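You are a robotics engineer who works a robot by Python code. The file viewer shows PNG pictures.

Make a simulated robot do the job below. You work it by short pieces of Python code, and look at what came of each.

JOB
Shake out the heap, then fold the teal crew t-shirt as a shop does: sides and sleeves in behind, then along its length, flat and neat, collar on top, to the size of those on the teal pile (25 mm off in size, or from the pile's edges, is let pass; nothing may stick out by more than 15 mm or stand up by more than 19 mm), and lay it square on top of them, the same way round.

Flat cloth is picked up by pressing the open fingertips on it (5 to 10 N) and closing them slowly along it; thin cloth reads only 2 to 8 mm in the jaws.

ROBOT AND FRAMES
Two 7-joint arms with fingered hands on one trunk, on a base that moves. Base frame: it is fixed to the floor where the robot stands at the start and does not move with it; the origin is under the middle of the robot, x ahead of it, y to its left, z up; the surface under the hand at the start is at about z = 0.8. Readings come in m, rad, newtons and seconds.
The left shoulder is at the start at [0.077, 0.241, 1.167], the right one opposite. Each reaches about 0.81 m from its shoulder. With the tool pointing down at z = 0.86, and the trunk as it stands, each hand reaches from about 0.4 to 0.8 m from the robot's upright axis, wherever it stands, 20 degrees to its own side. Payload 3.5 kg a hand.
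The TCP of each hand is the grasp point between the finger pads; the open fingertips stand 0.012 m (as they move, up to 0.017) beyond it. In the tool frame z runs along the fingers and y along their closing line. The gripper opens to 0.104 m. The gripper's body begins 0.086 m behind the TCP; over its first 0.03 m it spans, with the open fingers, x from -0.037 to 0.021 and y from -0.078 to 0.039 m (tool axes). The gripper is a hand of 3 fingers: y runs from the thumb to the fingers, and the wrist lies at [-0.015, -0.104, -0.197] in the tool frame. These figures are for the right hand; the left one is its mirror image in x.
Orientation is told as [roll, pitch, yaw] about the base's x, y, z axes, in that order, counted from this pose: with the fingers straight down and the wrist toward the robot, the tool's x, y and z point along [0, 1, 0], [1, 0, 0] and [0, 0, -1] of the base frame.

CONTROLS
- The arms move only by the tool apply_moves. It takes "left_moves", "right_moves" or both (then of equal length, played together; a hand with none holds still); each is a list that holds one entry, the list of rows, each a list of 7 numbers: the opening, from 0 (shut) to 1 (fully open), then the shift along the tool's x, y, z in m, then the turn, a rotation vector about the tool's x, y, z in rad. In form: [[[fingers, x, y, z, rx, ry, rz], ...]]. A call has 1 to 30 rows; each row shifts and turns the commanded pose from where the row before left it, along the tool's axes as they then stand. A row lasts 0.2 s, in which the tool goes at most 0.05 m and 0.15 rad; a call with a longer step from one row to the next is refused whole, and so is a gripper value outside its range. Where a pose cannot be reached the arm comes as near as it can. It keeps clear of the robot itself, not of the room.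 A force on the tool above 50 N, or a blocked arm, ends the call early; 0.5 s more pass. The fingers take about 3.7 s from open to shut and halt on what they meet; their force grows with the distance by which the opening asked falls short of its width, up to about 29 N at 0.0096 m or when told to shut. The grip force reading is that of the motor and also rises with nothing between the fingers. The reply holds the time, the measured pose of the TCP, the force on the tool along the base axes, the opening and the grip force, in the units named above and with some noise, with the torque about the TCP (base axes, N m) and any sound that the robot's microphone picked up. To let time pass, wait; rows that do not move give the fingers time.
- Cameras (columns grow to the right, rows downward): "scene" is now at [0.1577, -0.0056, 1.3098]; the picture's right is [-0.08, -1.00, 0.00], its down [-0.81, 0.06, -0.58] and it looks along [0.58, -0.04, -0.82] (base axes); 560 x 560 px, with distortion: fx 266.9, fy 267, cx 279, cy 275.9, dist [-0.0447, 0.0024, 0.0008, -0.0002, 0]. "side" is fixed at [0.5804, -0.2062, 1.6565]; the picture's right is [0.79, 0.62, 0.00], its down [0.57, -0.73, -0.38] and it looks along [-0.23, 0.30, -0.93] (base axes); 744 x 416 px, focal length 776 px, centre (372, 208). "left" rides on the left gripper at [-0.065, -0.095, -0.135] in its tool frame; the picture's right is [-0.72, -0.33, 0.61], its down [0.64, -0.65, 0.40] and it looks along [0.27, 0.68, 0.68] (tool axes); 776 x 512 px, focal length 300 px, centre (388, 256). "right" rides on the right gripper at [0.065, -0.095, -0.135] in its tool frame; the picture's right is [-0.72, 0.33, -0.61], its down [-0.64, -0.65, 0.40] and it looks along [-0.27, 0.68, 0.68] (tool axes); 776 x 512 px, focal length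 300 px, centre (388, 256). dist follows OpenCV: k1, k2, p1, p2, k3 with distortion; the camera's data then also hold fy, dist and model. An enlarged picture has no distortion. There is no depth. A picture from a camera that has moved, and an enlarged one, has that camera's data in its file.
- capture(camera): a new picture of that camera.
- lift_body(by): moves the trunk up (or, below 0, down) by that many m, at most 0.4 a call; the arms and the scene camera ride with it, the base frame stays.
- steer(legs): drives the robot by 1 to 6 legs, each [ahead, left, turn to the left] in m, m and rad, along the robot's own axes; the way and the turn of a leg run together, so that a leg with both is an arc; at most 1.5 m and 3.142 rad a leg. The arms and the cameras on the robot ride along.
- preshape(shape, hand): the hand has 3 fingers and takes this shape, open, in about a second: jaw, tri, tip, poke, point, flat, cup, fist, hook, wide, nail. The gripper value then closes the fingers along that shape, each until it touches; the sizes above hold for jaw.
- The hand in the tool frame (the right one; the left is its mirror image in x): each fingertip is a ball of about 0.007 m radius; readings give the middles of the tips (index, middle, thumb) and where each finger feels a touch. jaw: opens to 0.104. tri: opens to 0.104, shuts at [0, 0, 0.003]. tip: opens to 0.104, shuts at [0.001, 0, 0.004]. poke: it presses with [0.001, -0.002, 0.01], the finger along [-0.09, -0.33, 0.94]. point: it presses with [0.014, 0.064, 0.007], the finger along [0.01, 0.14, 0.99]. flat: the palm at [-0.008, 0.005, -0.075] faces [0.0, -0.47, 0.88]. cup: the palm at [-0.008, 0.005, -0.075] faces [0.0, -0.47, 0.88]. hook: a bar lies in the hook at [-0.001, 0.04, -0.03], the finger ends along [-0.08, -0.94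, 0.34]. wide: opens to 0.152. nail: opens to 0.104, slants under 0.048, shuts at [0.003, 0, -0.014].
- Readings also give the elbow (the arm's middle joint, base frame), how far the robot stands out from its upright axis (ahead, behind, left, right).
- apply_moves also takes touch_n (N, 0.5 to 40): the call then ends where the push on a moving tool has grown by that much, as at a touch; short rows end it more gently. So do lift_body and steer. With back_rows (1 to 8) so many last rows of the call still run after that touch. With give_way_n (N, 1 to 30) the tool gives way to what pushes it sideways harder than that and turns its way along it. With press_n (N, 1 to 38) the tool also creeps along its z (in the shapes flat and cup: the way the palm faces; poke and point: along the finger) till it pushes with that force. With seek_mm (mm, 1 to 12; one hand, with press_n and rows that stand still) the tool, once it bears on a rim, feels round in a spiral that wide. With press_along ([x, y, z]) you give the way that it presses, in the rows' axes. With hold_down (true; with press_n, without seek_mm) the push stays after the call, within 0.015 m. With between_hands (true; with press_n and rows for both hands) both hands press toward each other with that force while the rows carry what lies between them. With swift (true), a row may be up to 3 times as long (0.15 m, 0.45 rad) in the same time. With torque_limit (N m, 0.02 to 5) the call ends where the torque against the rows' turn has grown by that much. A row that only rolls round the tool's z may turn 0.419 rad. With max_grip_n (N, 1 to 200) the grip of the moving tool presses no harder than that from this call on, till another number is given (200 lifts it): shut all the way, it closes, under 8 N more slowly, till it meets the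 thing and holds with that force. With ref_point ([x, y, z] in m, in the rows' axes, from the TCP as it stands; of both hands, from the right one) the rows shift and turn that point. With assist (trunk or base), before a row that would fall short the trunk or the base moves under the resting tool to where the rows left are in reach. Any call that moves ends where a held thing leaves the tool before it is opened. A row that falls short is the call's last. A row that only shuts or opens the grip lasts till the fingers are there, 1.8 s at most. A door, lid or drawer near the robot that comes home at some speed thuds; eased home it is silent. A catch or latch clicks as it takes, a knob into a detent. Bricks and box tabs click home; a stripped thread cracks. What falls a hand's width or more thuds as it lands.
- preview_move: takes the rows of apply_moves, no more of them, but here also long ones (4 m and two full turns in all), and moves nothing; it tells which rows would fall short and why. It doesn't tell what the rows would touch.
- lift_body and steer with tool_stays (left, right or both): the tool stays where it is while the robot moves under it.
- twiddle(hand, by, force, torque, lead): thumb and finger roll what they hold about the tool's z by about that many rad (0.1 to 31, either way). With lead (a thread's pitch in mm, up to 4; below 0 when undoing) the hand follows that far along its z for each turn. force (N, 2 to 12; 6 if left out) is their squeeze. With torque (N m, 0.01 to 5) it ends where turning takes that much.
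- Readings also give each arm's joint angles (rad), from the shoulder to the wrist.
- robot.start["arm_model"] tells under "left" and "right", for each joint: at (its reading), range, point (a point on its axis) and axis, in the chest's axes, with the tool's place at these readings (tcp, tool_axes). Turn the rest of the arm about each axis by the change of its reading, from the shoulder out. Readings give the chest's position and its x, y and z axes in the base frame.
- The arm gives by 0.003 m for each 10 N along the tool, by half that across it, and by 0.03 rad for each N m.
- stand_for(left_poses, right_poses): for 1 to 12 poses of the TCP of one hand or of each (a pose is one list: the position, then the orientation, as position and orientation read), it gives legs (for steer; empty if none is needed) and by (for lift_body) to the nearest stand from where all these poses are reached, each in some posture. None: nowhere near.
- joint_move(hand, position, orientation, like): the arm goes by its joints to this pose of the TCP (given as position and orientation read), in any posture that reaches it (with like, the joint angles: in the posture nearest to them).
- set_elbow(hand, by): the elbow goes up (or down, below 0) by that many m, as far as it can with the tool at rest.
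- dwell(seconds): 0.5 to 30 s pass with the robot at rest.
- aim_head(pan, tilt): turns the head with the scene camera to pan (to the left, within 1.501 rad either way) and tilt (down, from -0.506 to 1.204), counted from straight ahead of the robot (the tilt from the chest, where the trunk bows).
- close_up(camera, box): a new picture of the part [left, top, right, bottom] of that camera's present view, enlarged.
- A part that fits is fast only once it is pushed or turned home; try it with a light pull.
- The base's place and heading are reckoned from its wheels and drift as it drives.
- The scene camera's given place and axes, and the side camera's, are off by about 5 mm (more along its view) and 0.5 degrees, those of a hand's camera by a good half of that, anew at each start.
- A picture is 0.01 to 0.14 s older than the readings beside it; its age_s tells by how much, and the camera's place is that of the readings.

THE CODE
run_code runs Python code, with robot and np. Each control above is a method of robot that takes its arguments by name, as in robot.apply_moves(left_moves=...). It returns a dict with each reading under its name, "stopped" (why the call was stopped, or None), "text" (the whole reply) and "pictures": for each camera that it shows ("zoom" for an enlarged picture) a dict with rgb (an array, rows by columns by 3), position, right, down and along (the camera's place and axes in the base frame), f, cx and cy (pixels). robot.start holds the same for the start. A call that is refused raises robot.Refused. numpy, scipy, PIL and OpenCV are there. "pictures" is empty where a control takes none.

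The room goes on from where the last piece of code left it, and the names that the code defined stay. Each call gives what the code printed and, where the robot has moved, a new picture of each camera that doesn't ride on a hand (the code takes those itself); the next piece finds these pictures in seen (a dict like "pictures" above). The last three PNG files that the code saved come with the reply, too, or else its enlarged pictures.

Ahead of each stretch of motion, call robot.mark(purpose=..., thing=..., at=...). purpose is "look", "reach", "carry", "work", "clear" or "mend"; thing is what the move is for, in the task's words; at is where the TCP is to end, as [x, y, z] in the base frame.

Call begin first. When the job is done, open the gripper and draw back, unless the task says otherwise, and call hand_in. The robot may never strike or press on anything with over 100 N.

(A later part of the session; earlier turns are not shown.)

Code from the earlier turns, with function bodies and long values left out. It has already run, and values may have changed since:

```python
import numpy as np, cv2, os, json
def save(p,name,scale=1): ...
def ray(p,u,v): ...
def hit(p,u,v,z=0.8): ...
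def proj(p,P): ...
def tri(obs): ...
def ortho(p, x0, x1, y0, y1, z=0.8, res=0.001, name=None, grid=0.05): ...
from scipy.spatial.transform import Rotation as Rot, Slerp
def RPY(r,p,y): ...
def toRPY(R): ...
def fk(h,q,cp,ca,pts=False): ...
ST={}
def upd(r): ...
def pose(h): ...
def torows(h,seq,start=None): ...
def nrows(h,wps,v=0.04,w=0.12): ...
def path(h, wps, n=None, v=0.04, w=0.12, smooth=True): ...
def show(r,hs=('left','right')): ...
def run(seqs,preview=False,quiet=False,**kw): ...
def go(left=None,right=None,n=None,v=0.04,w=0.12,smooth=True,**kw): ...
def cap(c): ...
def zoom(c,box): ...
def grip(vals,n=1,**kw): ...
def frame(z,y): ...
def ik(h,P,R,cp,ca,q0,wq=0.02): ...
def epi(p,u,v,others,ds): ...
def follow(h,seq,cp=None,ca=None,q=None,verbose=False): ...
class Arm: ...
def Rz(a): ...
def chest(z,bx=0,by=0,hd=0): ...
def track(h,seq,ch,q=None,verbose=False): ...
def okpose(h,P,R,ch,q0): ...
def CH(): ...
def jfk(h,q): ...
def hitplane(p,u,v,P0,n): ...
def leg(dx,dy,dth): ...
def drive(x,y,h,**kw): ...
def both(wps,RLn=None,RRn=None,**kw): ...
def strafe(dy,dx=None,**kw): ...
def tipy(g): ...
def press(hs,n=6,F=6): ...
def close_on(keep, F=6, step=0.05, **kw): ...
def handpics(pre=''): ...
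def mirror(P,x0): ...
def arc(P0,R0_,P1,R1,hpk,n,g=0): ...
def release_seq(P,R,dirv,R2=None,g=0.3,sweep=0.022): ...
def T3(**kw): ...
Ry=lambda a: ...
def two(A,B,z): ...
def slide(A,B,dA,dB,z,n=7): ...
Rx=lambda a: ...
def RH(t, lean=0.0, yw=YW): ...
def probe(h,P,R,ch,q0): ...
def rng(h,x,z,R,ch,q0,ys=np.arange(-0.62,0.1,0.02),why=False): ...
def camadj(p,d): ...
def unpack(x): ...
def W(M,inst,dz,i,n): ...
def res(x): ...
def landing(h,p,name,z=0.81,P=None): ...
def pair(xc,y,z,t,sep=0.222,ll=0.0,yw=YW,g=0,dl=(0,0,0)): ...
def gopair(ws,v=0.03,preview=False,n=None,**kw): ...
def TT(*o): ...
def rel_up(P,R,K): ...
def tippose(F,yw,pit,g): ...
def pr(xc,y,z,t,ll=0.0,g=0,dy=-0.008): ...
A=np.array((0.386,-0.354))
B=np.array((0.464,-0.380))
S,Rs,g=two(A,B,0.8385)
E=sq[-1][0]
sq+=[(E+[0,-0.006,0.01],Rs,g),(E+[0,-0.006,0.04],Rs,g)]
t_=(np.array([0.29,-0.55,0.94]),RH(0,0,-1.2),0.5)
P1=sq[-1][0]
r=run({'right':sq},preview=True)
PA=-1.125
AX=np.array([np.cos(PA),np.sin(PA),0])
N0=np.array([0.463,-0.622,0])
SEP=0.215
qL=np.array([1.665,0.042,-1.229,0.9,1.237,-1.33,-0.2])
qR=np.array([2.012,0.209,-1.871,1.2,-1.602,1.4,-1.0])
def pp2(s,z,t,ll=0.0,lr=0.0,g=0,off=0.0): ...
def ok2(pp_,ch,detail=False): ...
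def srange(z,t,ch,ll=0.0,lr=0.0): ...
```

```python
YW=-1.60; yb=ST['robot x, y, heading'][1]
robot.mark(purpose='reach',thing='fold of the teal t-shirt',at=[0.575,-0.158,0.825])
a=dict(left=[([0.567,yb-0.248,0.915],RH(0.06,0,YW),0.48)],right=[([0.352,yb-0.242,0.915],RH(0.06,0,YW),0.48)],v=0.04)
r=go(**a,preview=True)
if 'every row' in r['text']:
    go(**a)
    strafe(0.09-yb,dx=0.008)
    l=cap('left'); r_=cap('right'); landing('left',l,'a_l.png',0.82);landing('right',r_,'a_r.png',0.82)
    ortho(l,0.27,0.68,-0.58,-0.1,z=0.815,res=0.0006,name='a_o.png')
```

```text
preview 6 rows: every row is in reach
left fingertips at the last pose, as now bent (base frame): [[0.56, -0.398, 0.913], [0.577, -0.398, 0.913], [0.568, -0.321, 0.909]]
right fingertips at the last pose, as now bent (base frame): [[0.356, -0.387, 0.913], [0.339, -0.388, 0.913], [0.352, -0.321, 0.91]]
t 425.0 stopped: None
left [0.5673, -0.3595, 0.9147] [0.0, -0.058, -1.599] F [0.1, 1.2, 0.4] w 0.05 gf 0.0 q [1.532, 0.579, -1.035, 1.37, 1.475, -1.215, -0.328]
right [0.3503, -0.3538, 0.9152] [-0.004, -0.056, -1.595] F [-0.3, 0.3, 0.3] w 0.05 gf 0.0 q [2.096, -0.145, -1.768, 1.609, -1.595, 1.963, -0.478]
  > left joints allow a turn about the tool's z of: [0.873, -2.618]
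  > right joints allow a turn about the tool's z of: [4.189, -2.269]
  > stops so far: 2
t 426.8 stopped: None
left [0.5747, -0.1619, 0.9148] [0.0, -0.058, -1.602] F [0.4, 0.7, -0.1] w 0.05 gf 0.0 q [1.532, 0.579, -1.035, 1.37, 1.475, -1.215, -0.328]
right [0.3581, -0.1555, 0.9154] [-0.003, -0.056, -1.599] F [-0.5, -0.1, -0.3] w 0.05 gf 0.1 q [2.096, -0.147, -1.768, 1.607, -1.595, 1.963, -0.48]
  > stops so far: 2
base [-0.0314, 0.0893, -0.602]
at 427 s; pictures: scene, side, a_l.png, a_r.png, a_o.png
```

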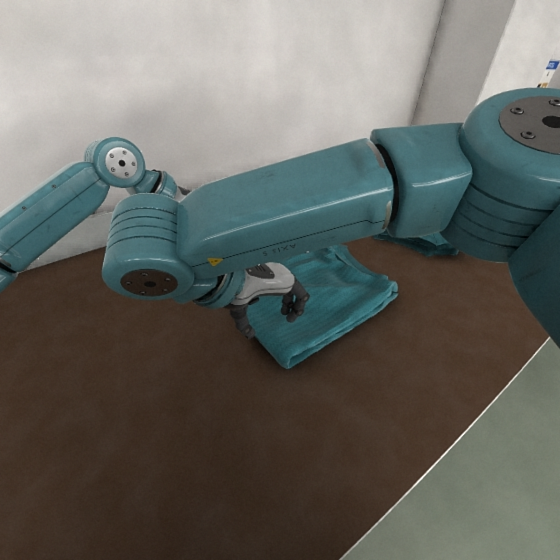

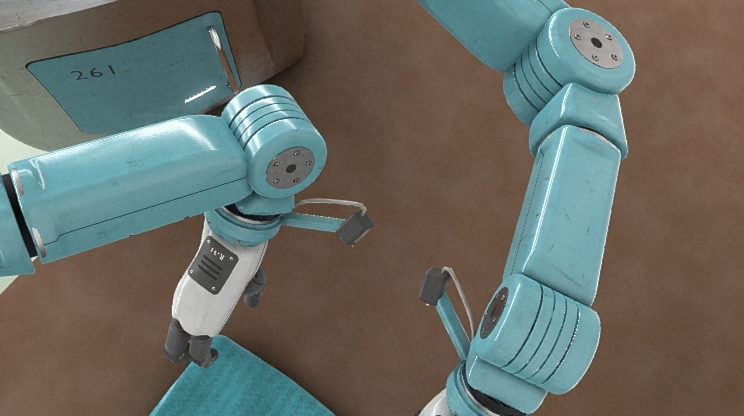

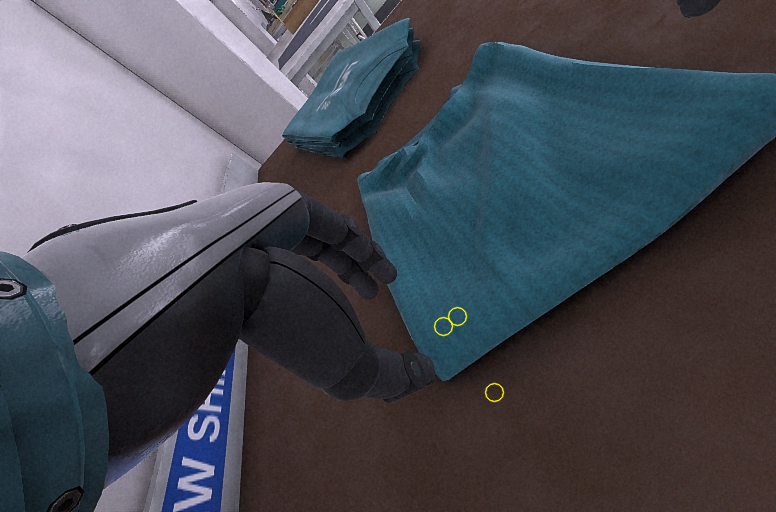

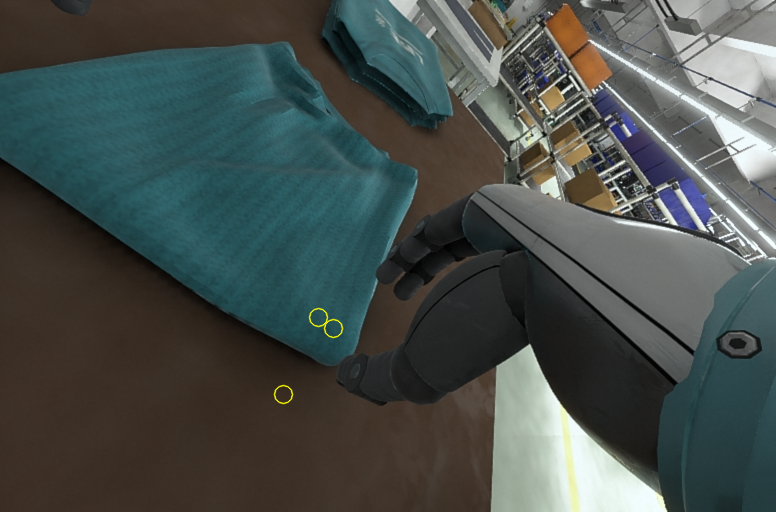

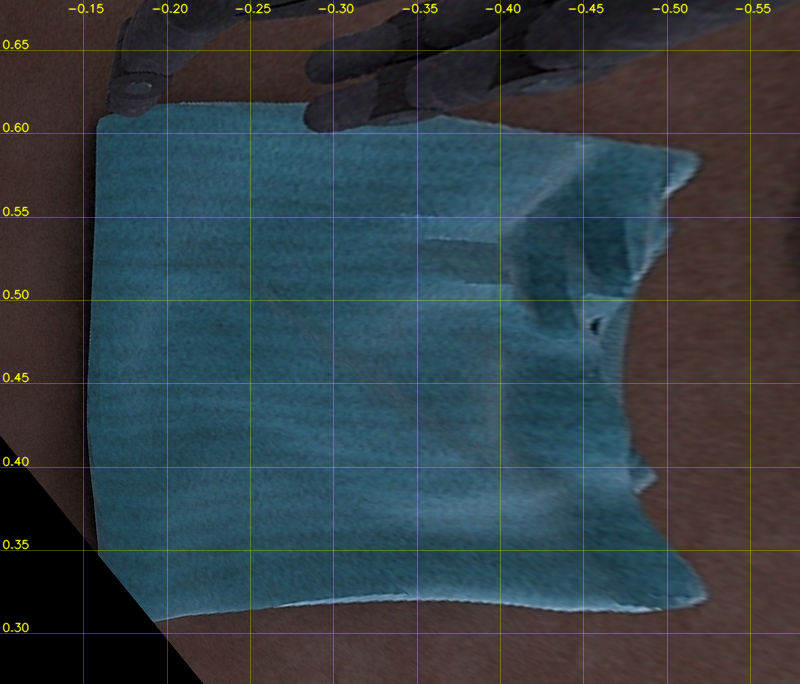

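```python
print(hit(r_,355,355,0.82).round(3),hit(r_,375,290,0.822).round(3),hit(r_,300,350,0.815).round(3),hit(l,445,380,0.815).round(3),hit(l,410,335,0.822).round(3))
Rp=RH(0.07,0,YW)
go(left=[([0.577,-0.161,0.87],Rp,0.48),([0.577,-0.161,0.826],Rp,0.48)],right=[([0.364,-0.158,0.87],Rp,0.48),([0.364,-0.158,0.826],Rp,0.48)],v=0.018)
press(['left','right'],n=6,F=6)
robot.mark(purpose='work',thing='fold of the teal t-shirt (pinch)',at=[0.576,-0.186,0.818])
close_on({'left':1,'right':1})
l=cap('left'); save(l,'a_l.png'); r_=cap('right'); save(r_,'a_r.png')
```

```text
[ 0.317 -0.178  0.82 ] [ 0.324 -0.25   0.822] [ 0.362 -0.157  0.815] [ 0.607 -0.159  0.815] [ 0.615 -0.208  0.822]
t 428.9 stopped: None
left [0.5768, -0.1616, 0.8259] [0.002, -0.07, -1.602] F [0.4, 1.0, 0.8] w 0.05 gf 0.1 q [1.368, 0.578, -1.065, 1.335, 1.426, -1.051, -0.421]
right [0.3636, -0.159, 0.8261] [-0.002, -0.07, -1.599] F [0.1, 0.5, 0.4] w 0.05 gf 0.0 q [1.803, -0.157, -1.801, 1.555, -1.878, 1.991, -0.463]
  > left joints allow a turn about the tool's z of: [0.873, -1.745]
  > right joints allow a turn about the tool's z of: [3.84, -2.269]
  > stops so far: 2
t 430.7 stopped: None
left [0.5768, -0.1621, 0.8186] [0.002, -0.073, -1.602] F [0.5, 0.8, 2.7] w 0.05 gf 0.1 q [1.354, 0.574, -1.065, 1.326, 1.422, -1.037, -0.433]
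right [0.3636, -0.1588, 0.8183] [0.0, -0.073, -1.599] F [0.0, 0.2, 3.2] w 0.05 gf 0.2 q [1.789, -0.162, -1.817, 1.546, -1.89, 1.981, -0.459]
  > left_mean force: [0.3, 0.9, 1.6]
  > right_mean force: [-0.3, 0.44, 1.72]
  > left joints allow a turn about the tool's z of: [0.873, -1.745]
  > right joints allow a turn about the tool's z of: [3.665, -2.269]
  > stops so far: 2
t 433.6 stopped: None
left [0.575, -0.1882, 0.82] [0.003, -0.073, -1.602] F [0.0, -0.2, 4.3] w 0.0033 gf 28.9 q [1.382, 0.49, -1.073, 1.236, 1.407, -1.035, -0.442]
right [0.3626, -0.1838, 0.8195] [0.0, -0.07, -1.599] F [-0.7, 1.8, 5.8] w 0.0022 gf 28.8 q [1.805, -0.093, -1.826, 1.585, -1.902, 1.957, -0.49]
  > left_mean force: [0.75, -0.1, 5.09]
  > right_mean force: [-0.74, 1.61, 6.58]
  > left joints allow a turn about the tool's z of: [0.698, -1.571]
  > right joints allow a turn about the tool's z of: [3.84, -2.094]
  > stops so far: 2
at 434 s; pictures: scene, side, a_l.png, a_r.png
```

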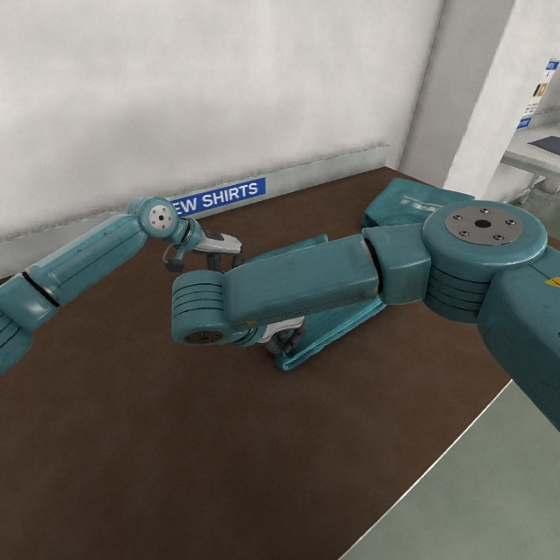

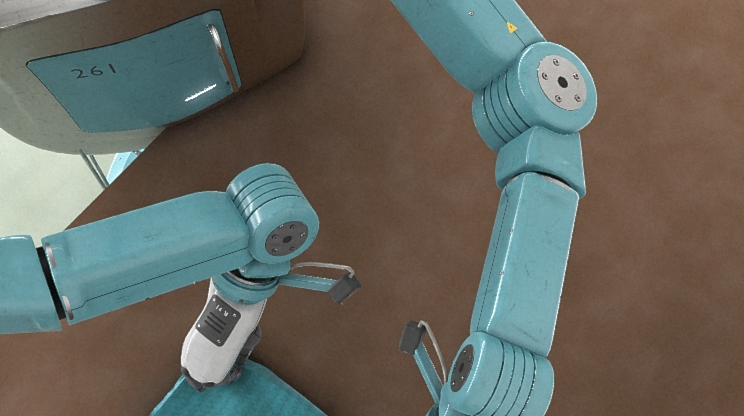

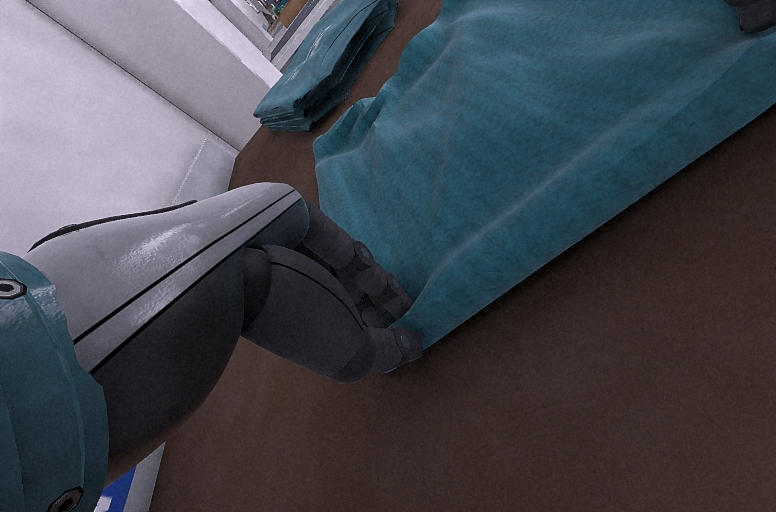

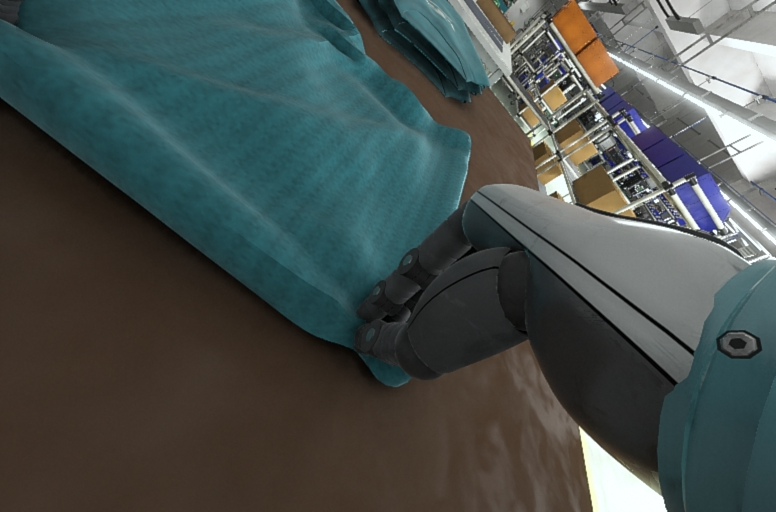

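```python
PL,RL=pose('left');PR,RR=pose('right'); SEP=float(np.linalg.norm((PL-PR)[:2]))+0.002; print(SEP)
BF=(-0.022,-0.72,-0.55)
def rel2now(pp_):
    x0,y0,h0=ST['robot x, y, heading'];Rr=Rz(h0-BF[2])
    return tuple((Rr@(P-np.array([BF[0],BF[1],0]))+np.array([x0,y0,0]),Rr@R,g) for P,R,g in pp_)
top=rel2now(pp2(0.225,1.04,-0.15,0.05,0.0)); print(top[0][0],top[1][0],toRPY(top[1][1]))
ws=[pair(0.469,-0.182,0.85,0.04,sep=SEP,yw=-1.59),pair(0.478,-0.15,0.93,-0.05,sep=SEP,yw=-1.52)]
robot.mark(purpose='carry',thing='folded teal t-shirt (lift it)',at=[float(x) for x in top[0][0]])
r=gopair(ws+[top],preview=True,v=0.025)
if 'every row' in r['text']:
    gopair(ws,v=0.022)
    l=cap('left'); save(l,'a_l.png'); r_=cap('right'); save(r_,'a_r.png')
```

```text
0.2144455694995779
[ 0.6472 -0.0035  1.04  ] [ 0.4491 -0.0855  1.04  ] [ 0.     0.15  -1.178]
left (array([ 1.9464,  0.847 , -1.2224,  1.3532,  1.5514, -1.5327, -0.0779]), np.float64(0.00012386733954223685), np.float64(0.4743818469236767))
right (array([ 2.4077, -0.3424, -1.7499,  1.0427, -1.3651,  1.7073, -1.2684]), np.float64(0.00015478009764037428), np.float64(0.059014318729758264))
preview 13 rows: every row is in reach
left fingertips at the last pose, as now bent (base frame): [[0.643, -0.005, 1.033], [0.657, 0.0, 1.034], [0.643, 0.011, 1.036]]
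right fingertips at the last pose, as now bent (base frame): [[0.455, -0.083, 1.035], [0.438, -0.091, 1.036], [0.444, -0.074, 1.036]]
t 435.8 stopped: None
left [0.5865, -0.1439, 0.9268] [-0.005, 0.054, -1.52] F [0.1, 0.0, -0.6] w 0.0 gf 29.0 q [1.599, 0.564, -1.051, 1.328, 1.431, -1.339, -0.241]
right [0.3718, -0.1555, 0.9276] [-0.002, 0.054, -1.52] F [0.0, 0.1, -0.3] w 0.0 gf 28.8 q [2.056, -0.073, -1.667, 1.606, -1.658, 1.95, -0.614]
  > left joints allow a turn about the tool's z of: [0.873, -2.443]
  > right joints allow a turn about the tool's z of: [4.538, -2.094]
  > stops so far: 2
at 436 s; pictures: scene, side, a_l.png, a_r.png
```

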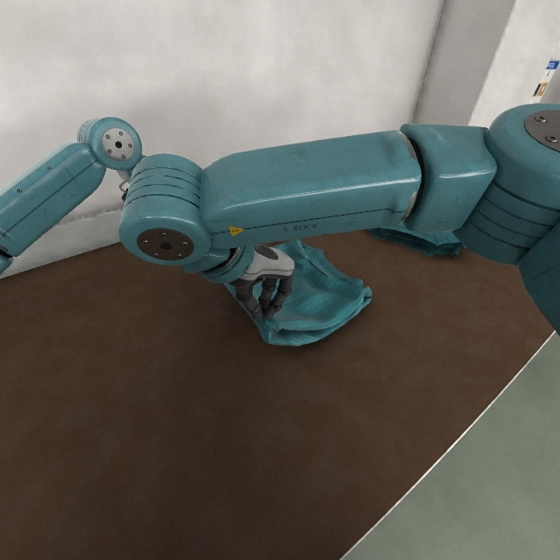

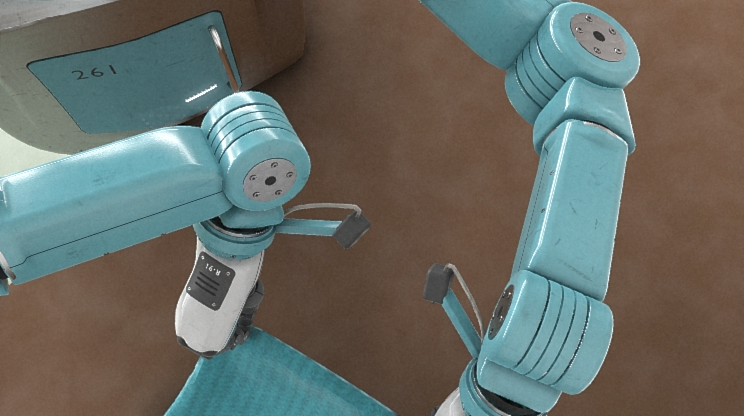

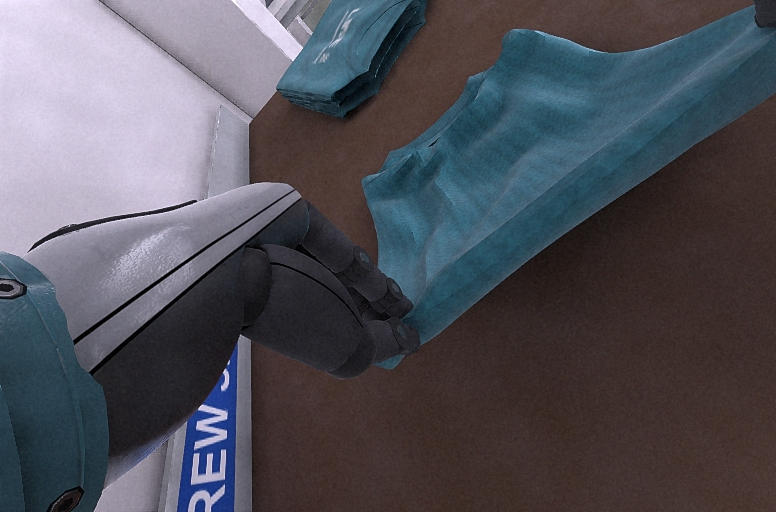

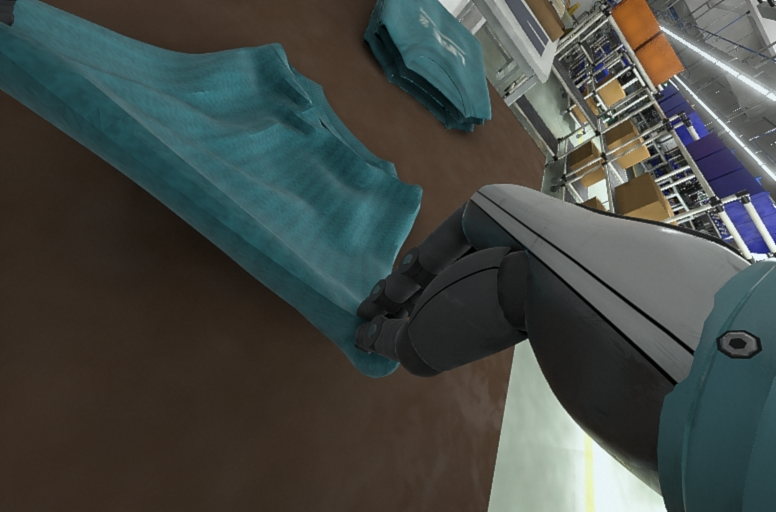

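```python
r=upd(robot.lift_body(by=0.11)); show(r); print(ST['chest position'])
top=rel2now(pp2(0.235,1.165,-0.15,0.08,0.0))
PL,RL=pose('left');PR,RR=pose('right');C=(PL+PR)/2
ws=[pair(C[0]+0.02,C[1]+0.025,1.11,-0.1,sep=SEP,yw=-1.42,ll=0.03),top]
r=gopair(ws,preview=True,v=0.022)
```

```text
t 438.2 stopped: None
left [0.587, -0.1446, 1.0354] [0.002, 0.049, -1.52] F [-0.3, 0.5, -0.6] w 0.0 gf 29.0 q [1.393, 0.344, -0.707, 1.066, 1.154, -1.487, -0.442]
right [0.3723, -0.156, 1.0356] [-0.003, 0.052, -1.522] F [-0.8, 0.0, -0.6] w 0.0 gf 29.3 q [1.976, -0.093, -1.749, 1.461, -1.665, 1.855, -0.745]
  > stops so far: 2
[0.0112, 0.0641, 1.2022]
left (array([ 1.8254,  0.656 , -1.1092,  1.0657,  1.413 , -1.5851, -0.2168]), np.float64(0.00013594623466632648), np.float64(0.4220476577544636))
right (array([ 2.1544, -0.3514, -1.5718,  0.8494, -1.6435,  1.8075, -1.432 ]), np.float64(0.006105866052799129), np.float64(0.04999999999999999))
preview 10 rows: every row is in reach
left fingertips at the last pose, as now bent (base frame): [[0.645, -0.014, 1.163], [0.66, -0.008, 1.164], [0.645, 0.002, 1.166]]
right fingertips at the last pose, as now bent (base frame): [[0.457, -0.092, 1.164], [0.445, -0.098, 1.164], [0.446, -0.083, 1.165]]
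at 438 s; pictures: scene, side
```

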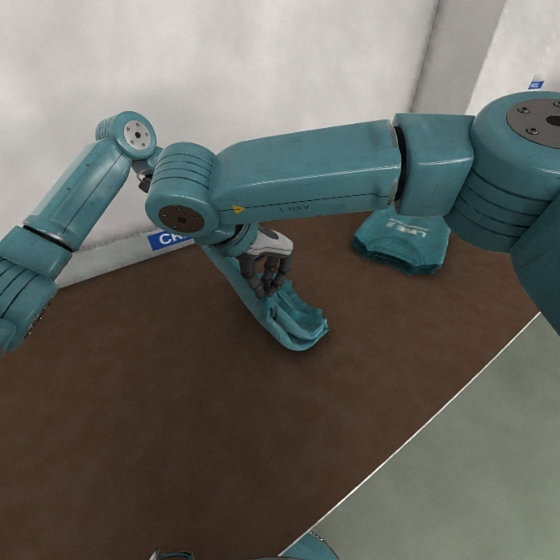

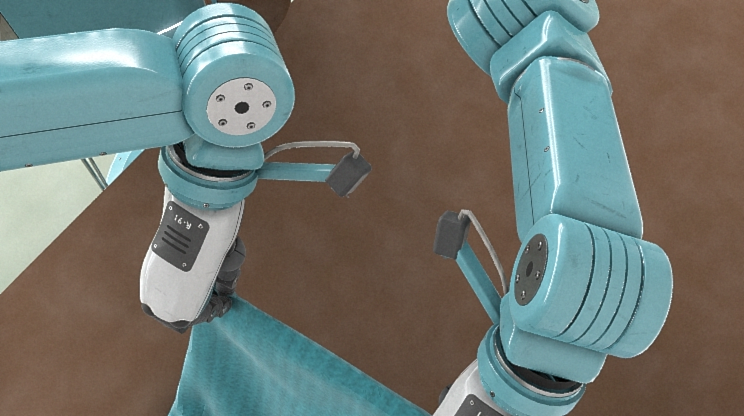

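```python
top=rel2now(pp2(0.235,1.165,-0.15,0.05,0.0,off=-0.02))
ws=[pair(C[0]+0.015,C[1]+0.02,1.11,-0.1,sep=SEP,yw=-1.42,ll=0.03),top]
r=gopair(ws,preview=True,v=0.022)
if 'every row' in r['text']:
    gopair(ws,v=0.022)
    c=cap('scene'); zs=zoom('scene',[130,170,370,410]); save(zs,'a_zs.png',1.5)
    l=cap('left'); save(l,'a_l.png'); r_=cap('right'); save(r_,'a_r.png')
```

```text
left (array([ 1.8051,  0.6638, -1.0838,  1.1381,  1.4225, -1.6049, -0.1418]), np.float64(0.00014927496562525854), np.float64(0.40227749489630016))
right (array([ 2.2983, -0.3075, -1.7915,  0.9606, -1.3669,  1.692 , -1.3906]), np.float64(0.00016927347860077707), np.float64(0.09390397212976265))
preview 9 rows: every row is in reach
left fingertips at the last pose, as now bent (base frame): [[0.627, -0.022, 1.163], [0.642, -0.016, 1.164], [0.627, -0.006, 1.166]]
right fingertips at the last pose, as now bent (base frame): [[0.439, -0.099, 1.164], [0.426, -0.106, 1.164], [0.428, -0.091, 1.166]]
t 441.0 stopped: None
left [0.6329, -0.0205, 1.1664] [0.045, 0.159, -1.175] F [0.0, 0.7, -1.0] w 0.0 gf 29.7 q [1.637, 0.529, -0.665, 1.112, 1.098, -1.81, -0.209]
right [0.4337, -0.102, 1.1665] [-0.004, 0.148, -1.18] F [-1.3, -0.4, -1.4] w 0.0 gf 29.0 q [2.166, -0.298, -1.569, 0.949, -1.621, 1.836, -1.386]
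  > left joints allow a turn about the tool's z of: [0.524, -1.571]
  > right joints allow a turn about the tool's z of: [0.175, -1.571]
  > stops so far: 2
at 442 s; pictures: scene, side, a_zs.png, a_l.png, a_r.png
```

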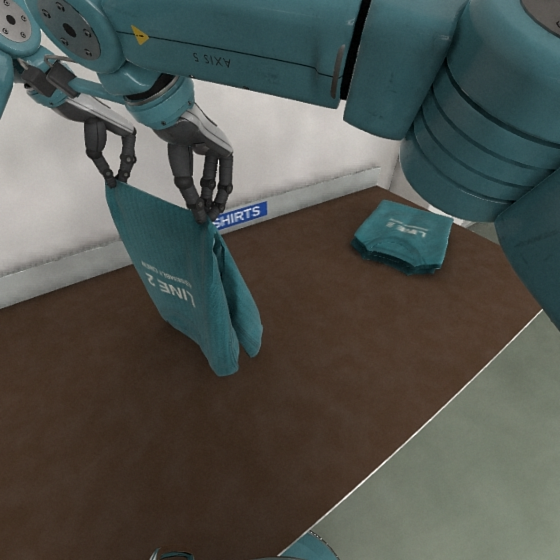

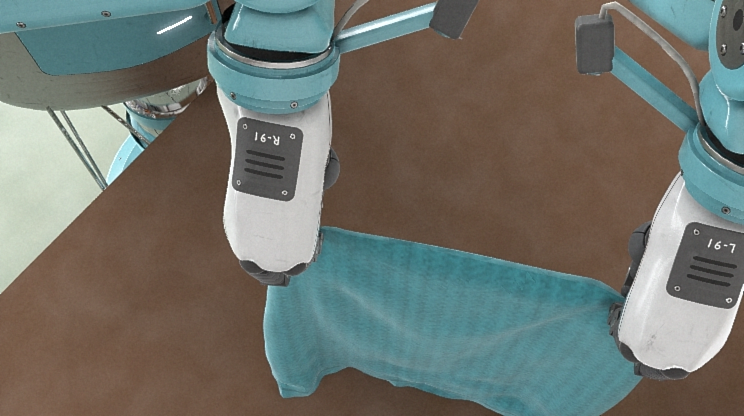

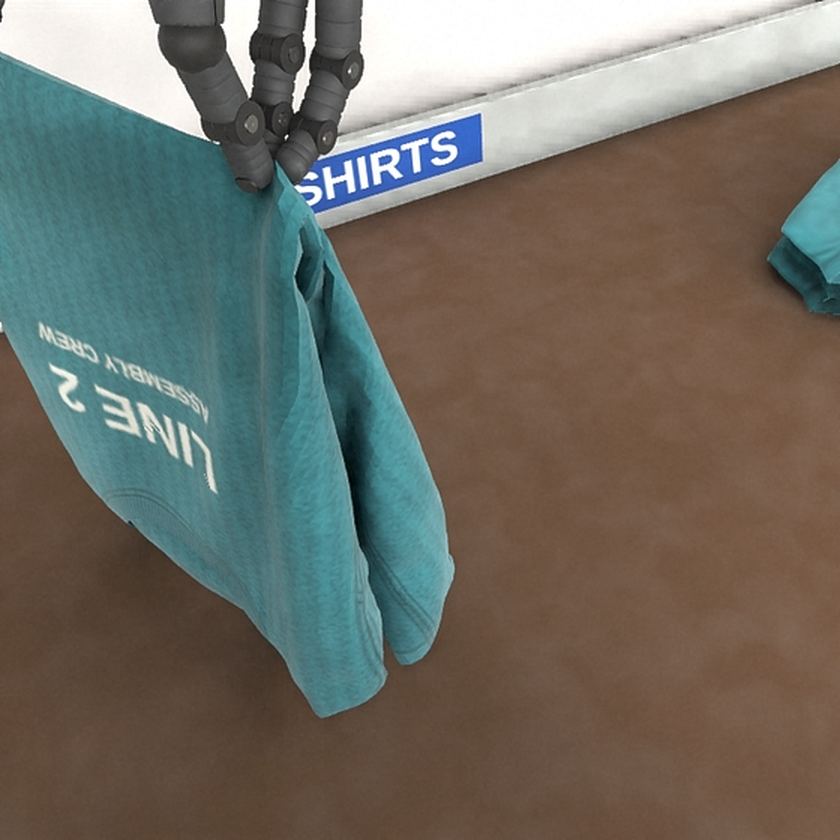

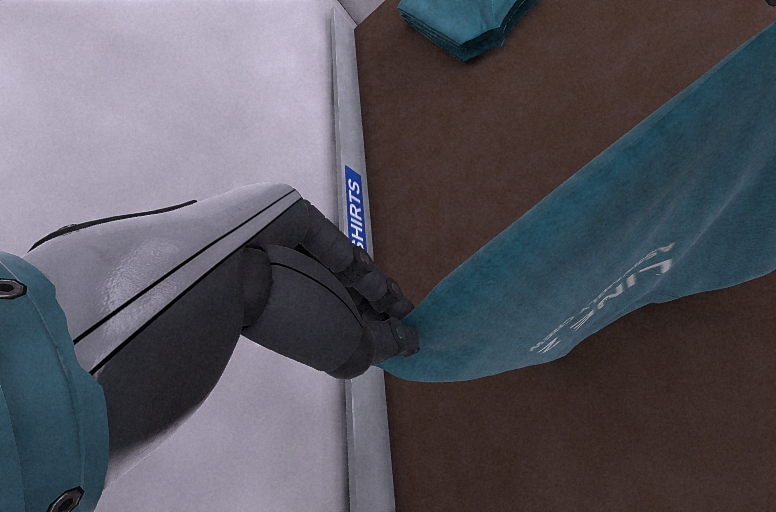

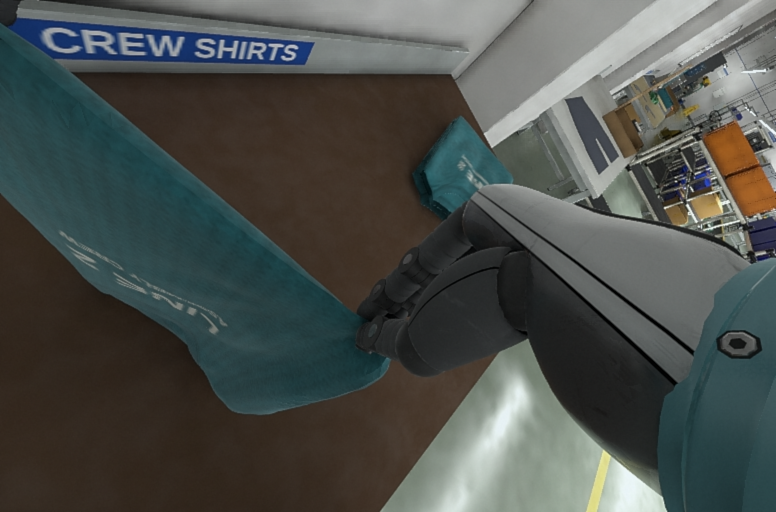

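```python
u=-0.25-0.235
tb=np.array([BF[0],BF[1],0])+AX*u
robot.mark(purpose='carry',thing='folded teal t-shirt (to the teal pile)',at=[float(x) for x in pp2(-0.25,1.165,0)[0][0]])
drive(tb[0],tb[1],BF[2])
c=cap('scene'); zs=zoom('scene',[130,170,370,410]); save(zs,'a_zs.png',1.5)
l=cap('left'); save(l,'a_l.png'); r_=cap('right'); save(r_,'a_r.png')
```

```text
t 444.9 stopped: None
left [0.4327, -0.354, 1.1669] [0.049, 0.161, -1.12] F [0.0, 0.5, -0.6] w 0.0 gf 28.9 q [1.639, 0.529, -0.667, 1.114, 1.096, -1.812, -0.209]
right [0.2382, -0.4462, 1.1665] [-0.002, 0.148, -1.127] F [-1.0, -0.4, -0.2] w 0.0 gf 28.7 q [2.166, -0.298, -1.569, 0.951, -1.621, 1.836, -1.384]
  > stops so far: 2
base [-0.2314, -0.2786, -0.551] [0.66, 0.24, 0.45, 0.31]
at 446 s; pictures: scene, side, a_zs.png, a_l.png, a_r.png
```

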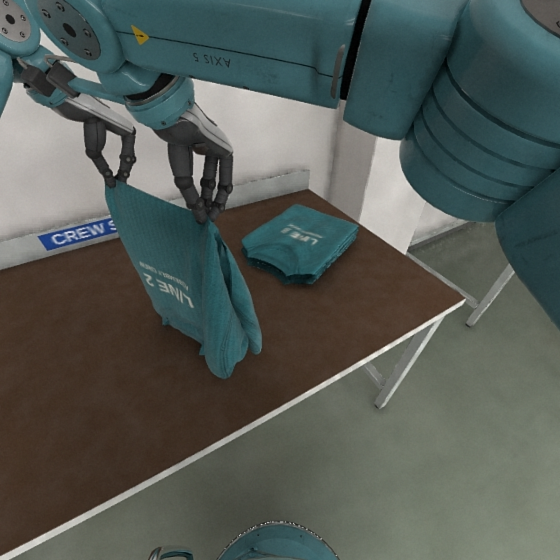

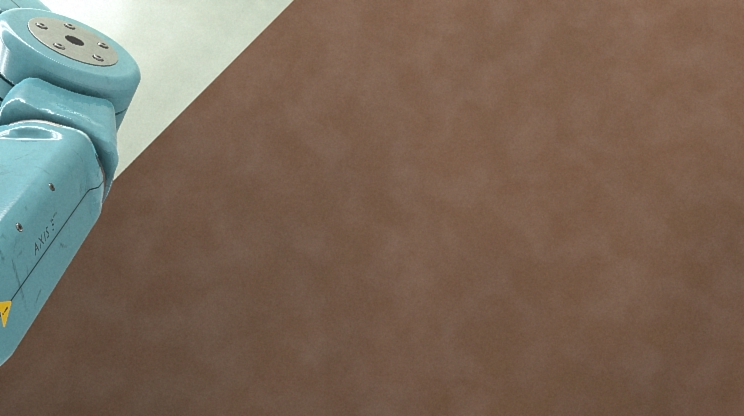

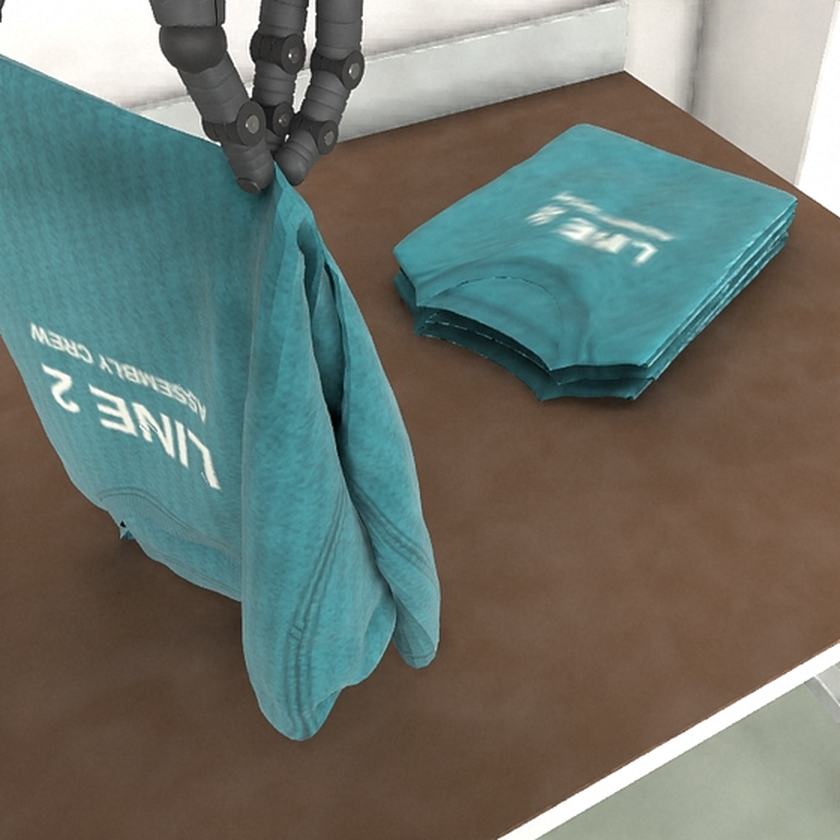

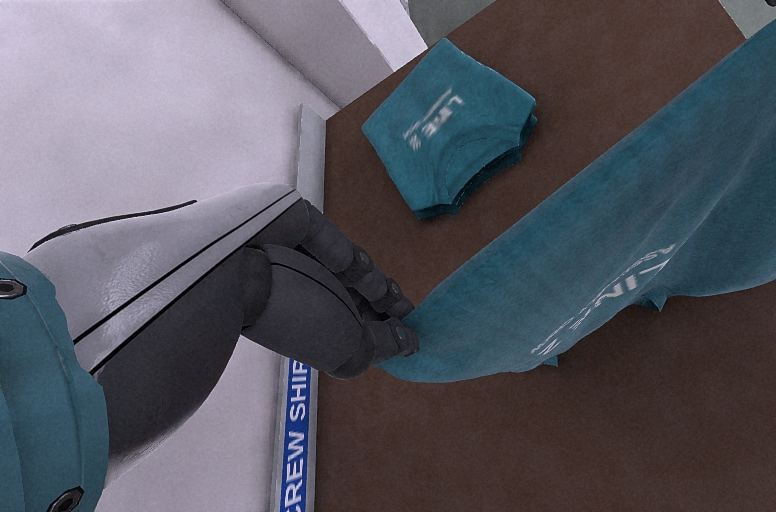

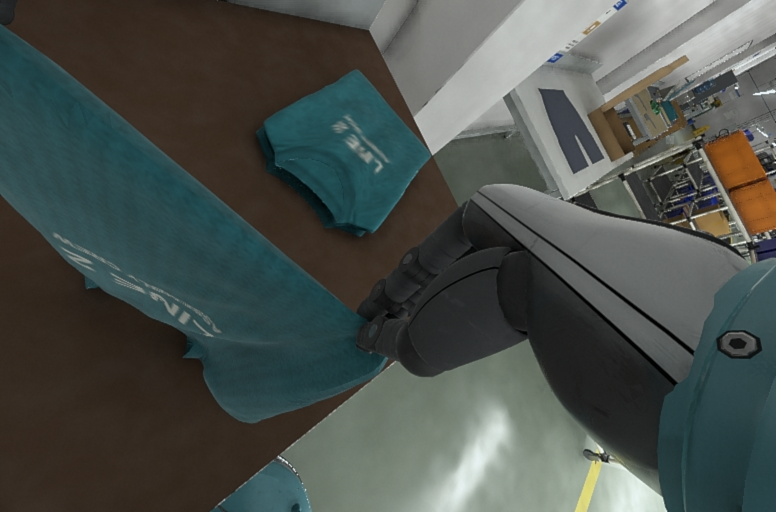

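```python
ps=cap('scene');pl=cap('left');pr=cap('right');pside=cap('side')
zs=zoom('scene',[215,160,385,330])
save(ps,'a.png',1.5);save(pl,'b.png',1.3);save(pr,'c.png',1.3)
print(zs['rgb'].shape)
print(ST['robot x, y, heading'],pose('left')[0],pose('right')[0])
```

```text
(560, 560, 3)
[-0.2314, -0.2786, -0.551] [ 0.4327 -0.354   1.1669] [ 0.2382 -0.4462  1.1665]
at 449 s; pictures: a.png, b.png, c.png
```

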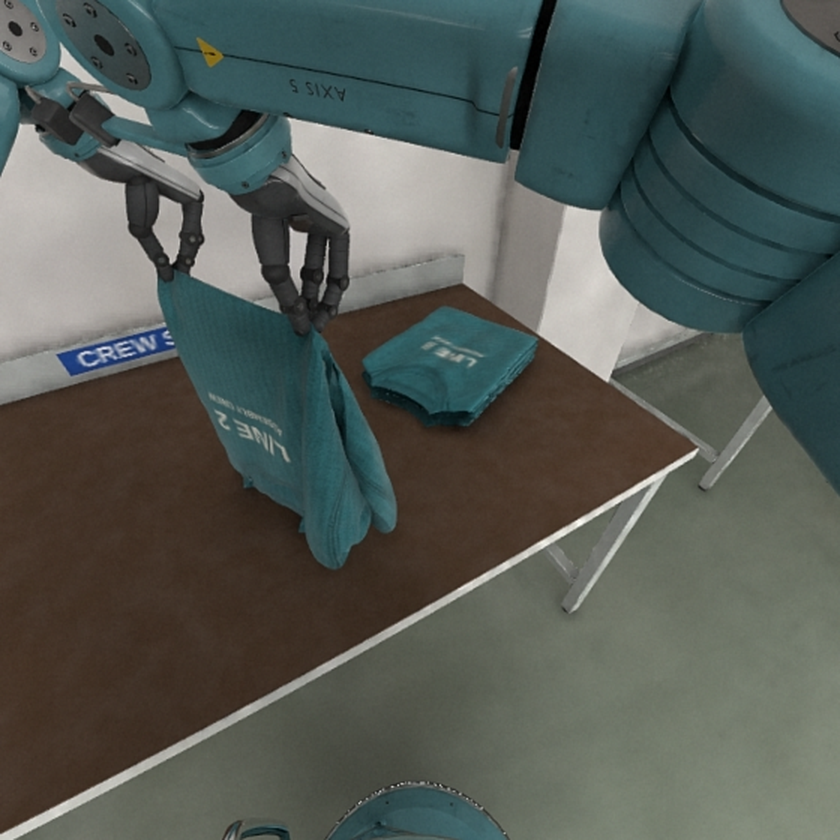

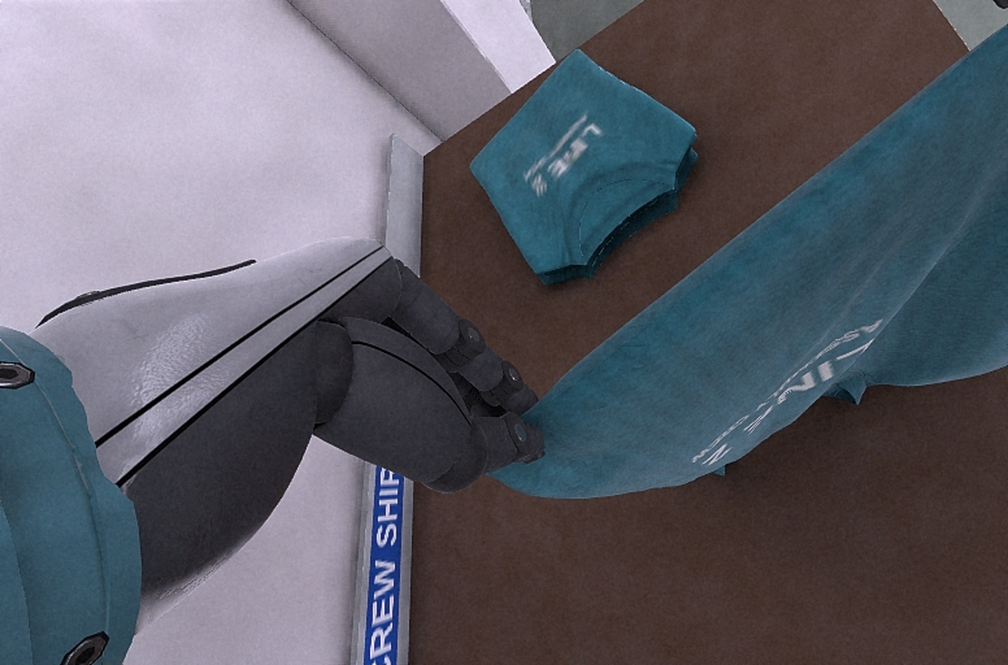

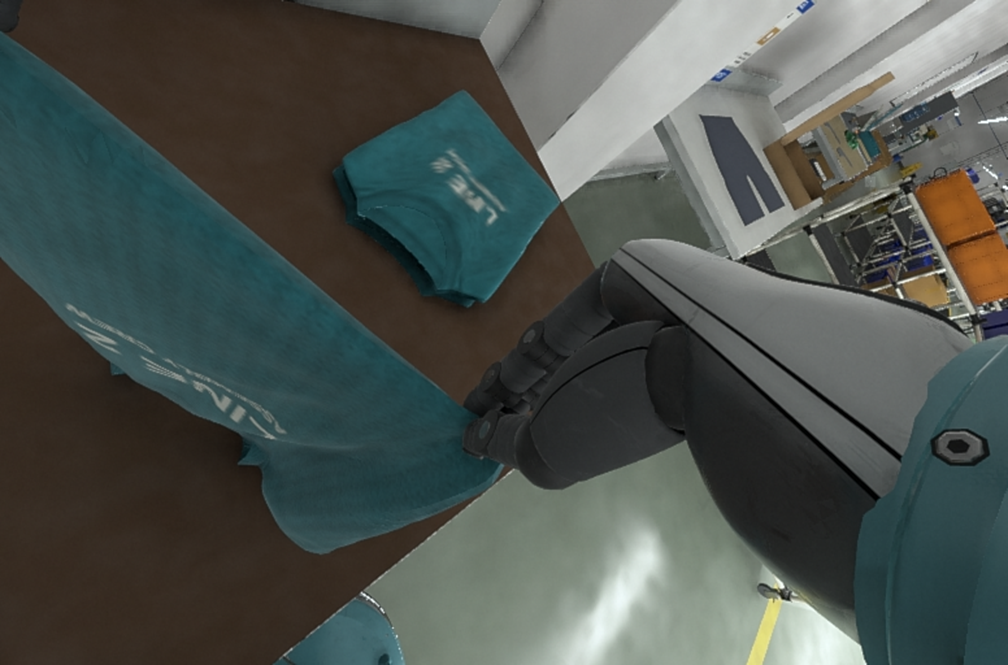

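```python
zs=zoom('scene',[230,175,370,315]);zl=zoom('left',[340,20,560,240]);zr=zoom('right',[240,50,440,250])
for z_ in (zs,zl,zr): print(z_['rgb'].shape)
save(zs,'a.png',1.6);save(zl,'b.png',1.6);save(zr,'c.png',1.6)
```

```text
(560, 560, 3)
(512, 776, 3)
(512, 776, 3)
at 451 s; pictures: a.png, b.png, c.png
```

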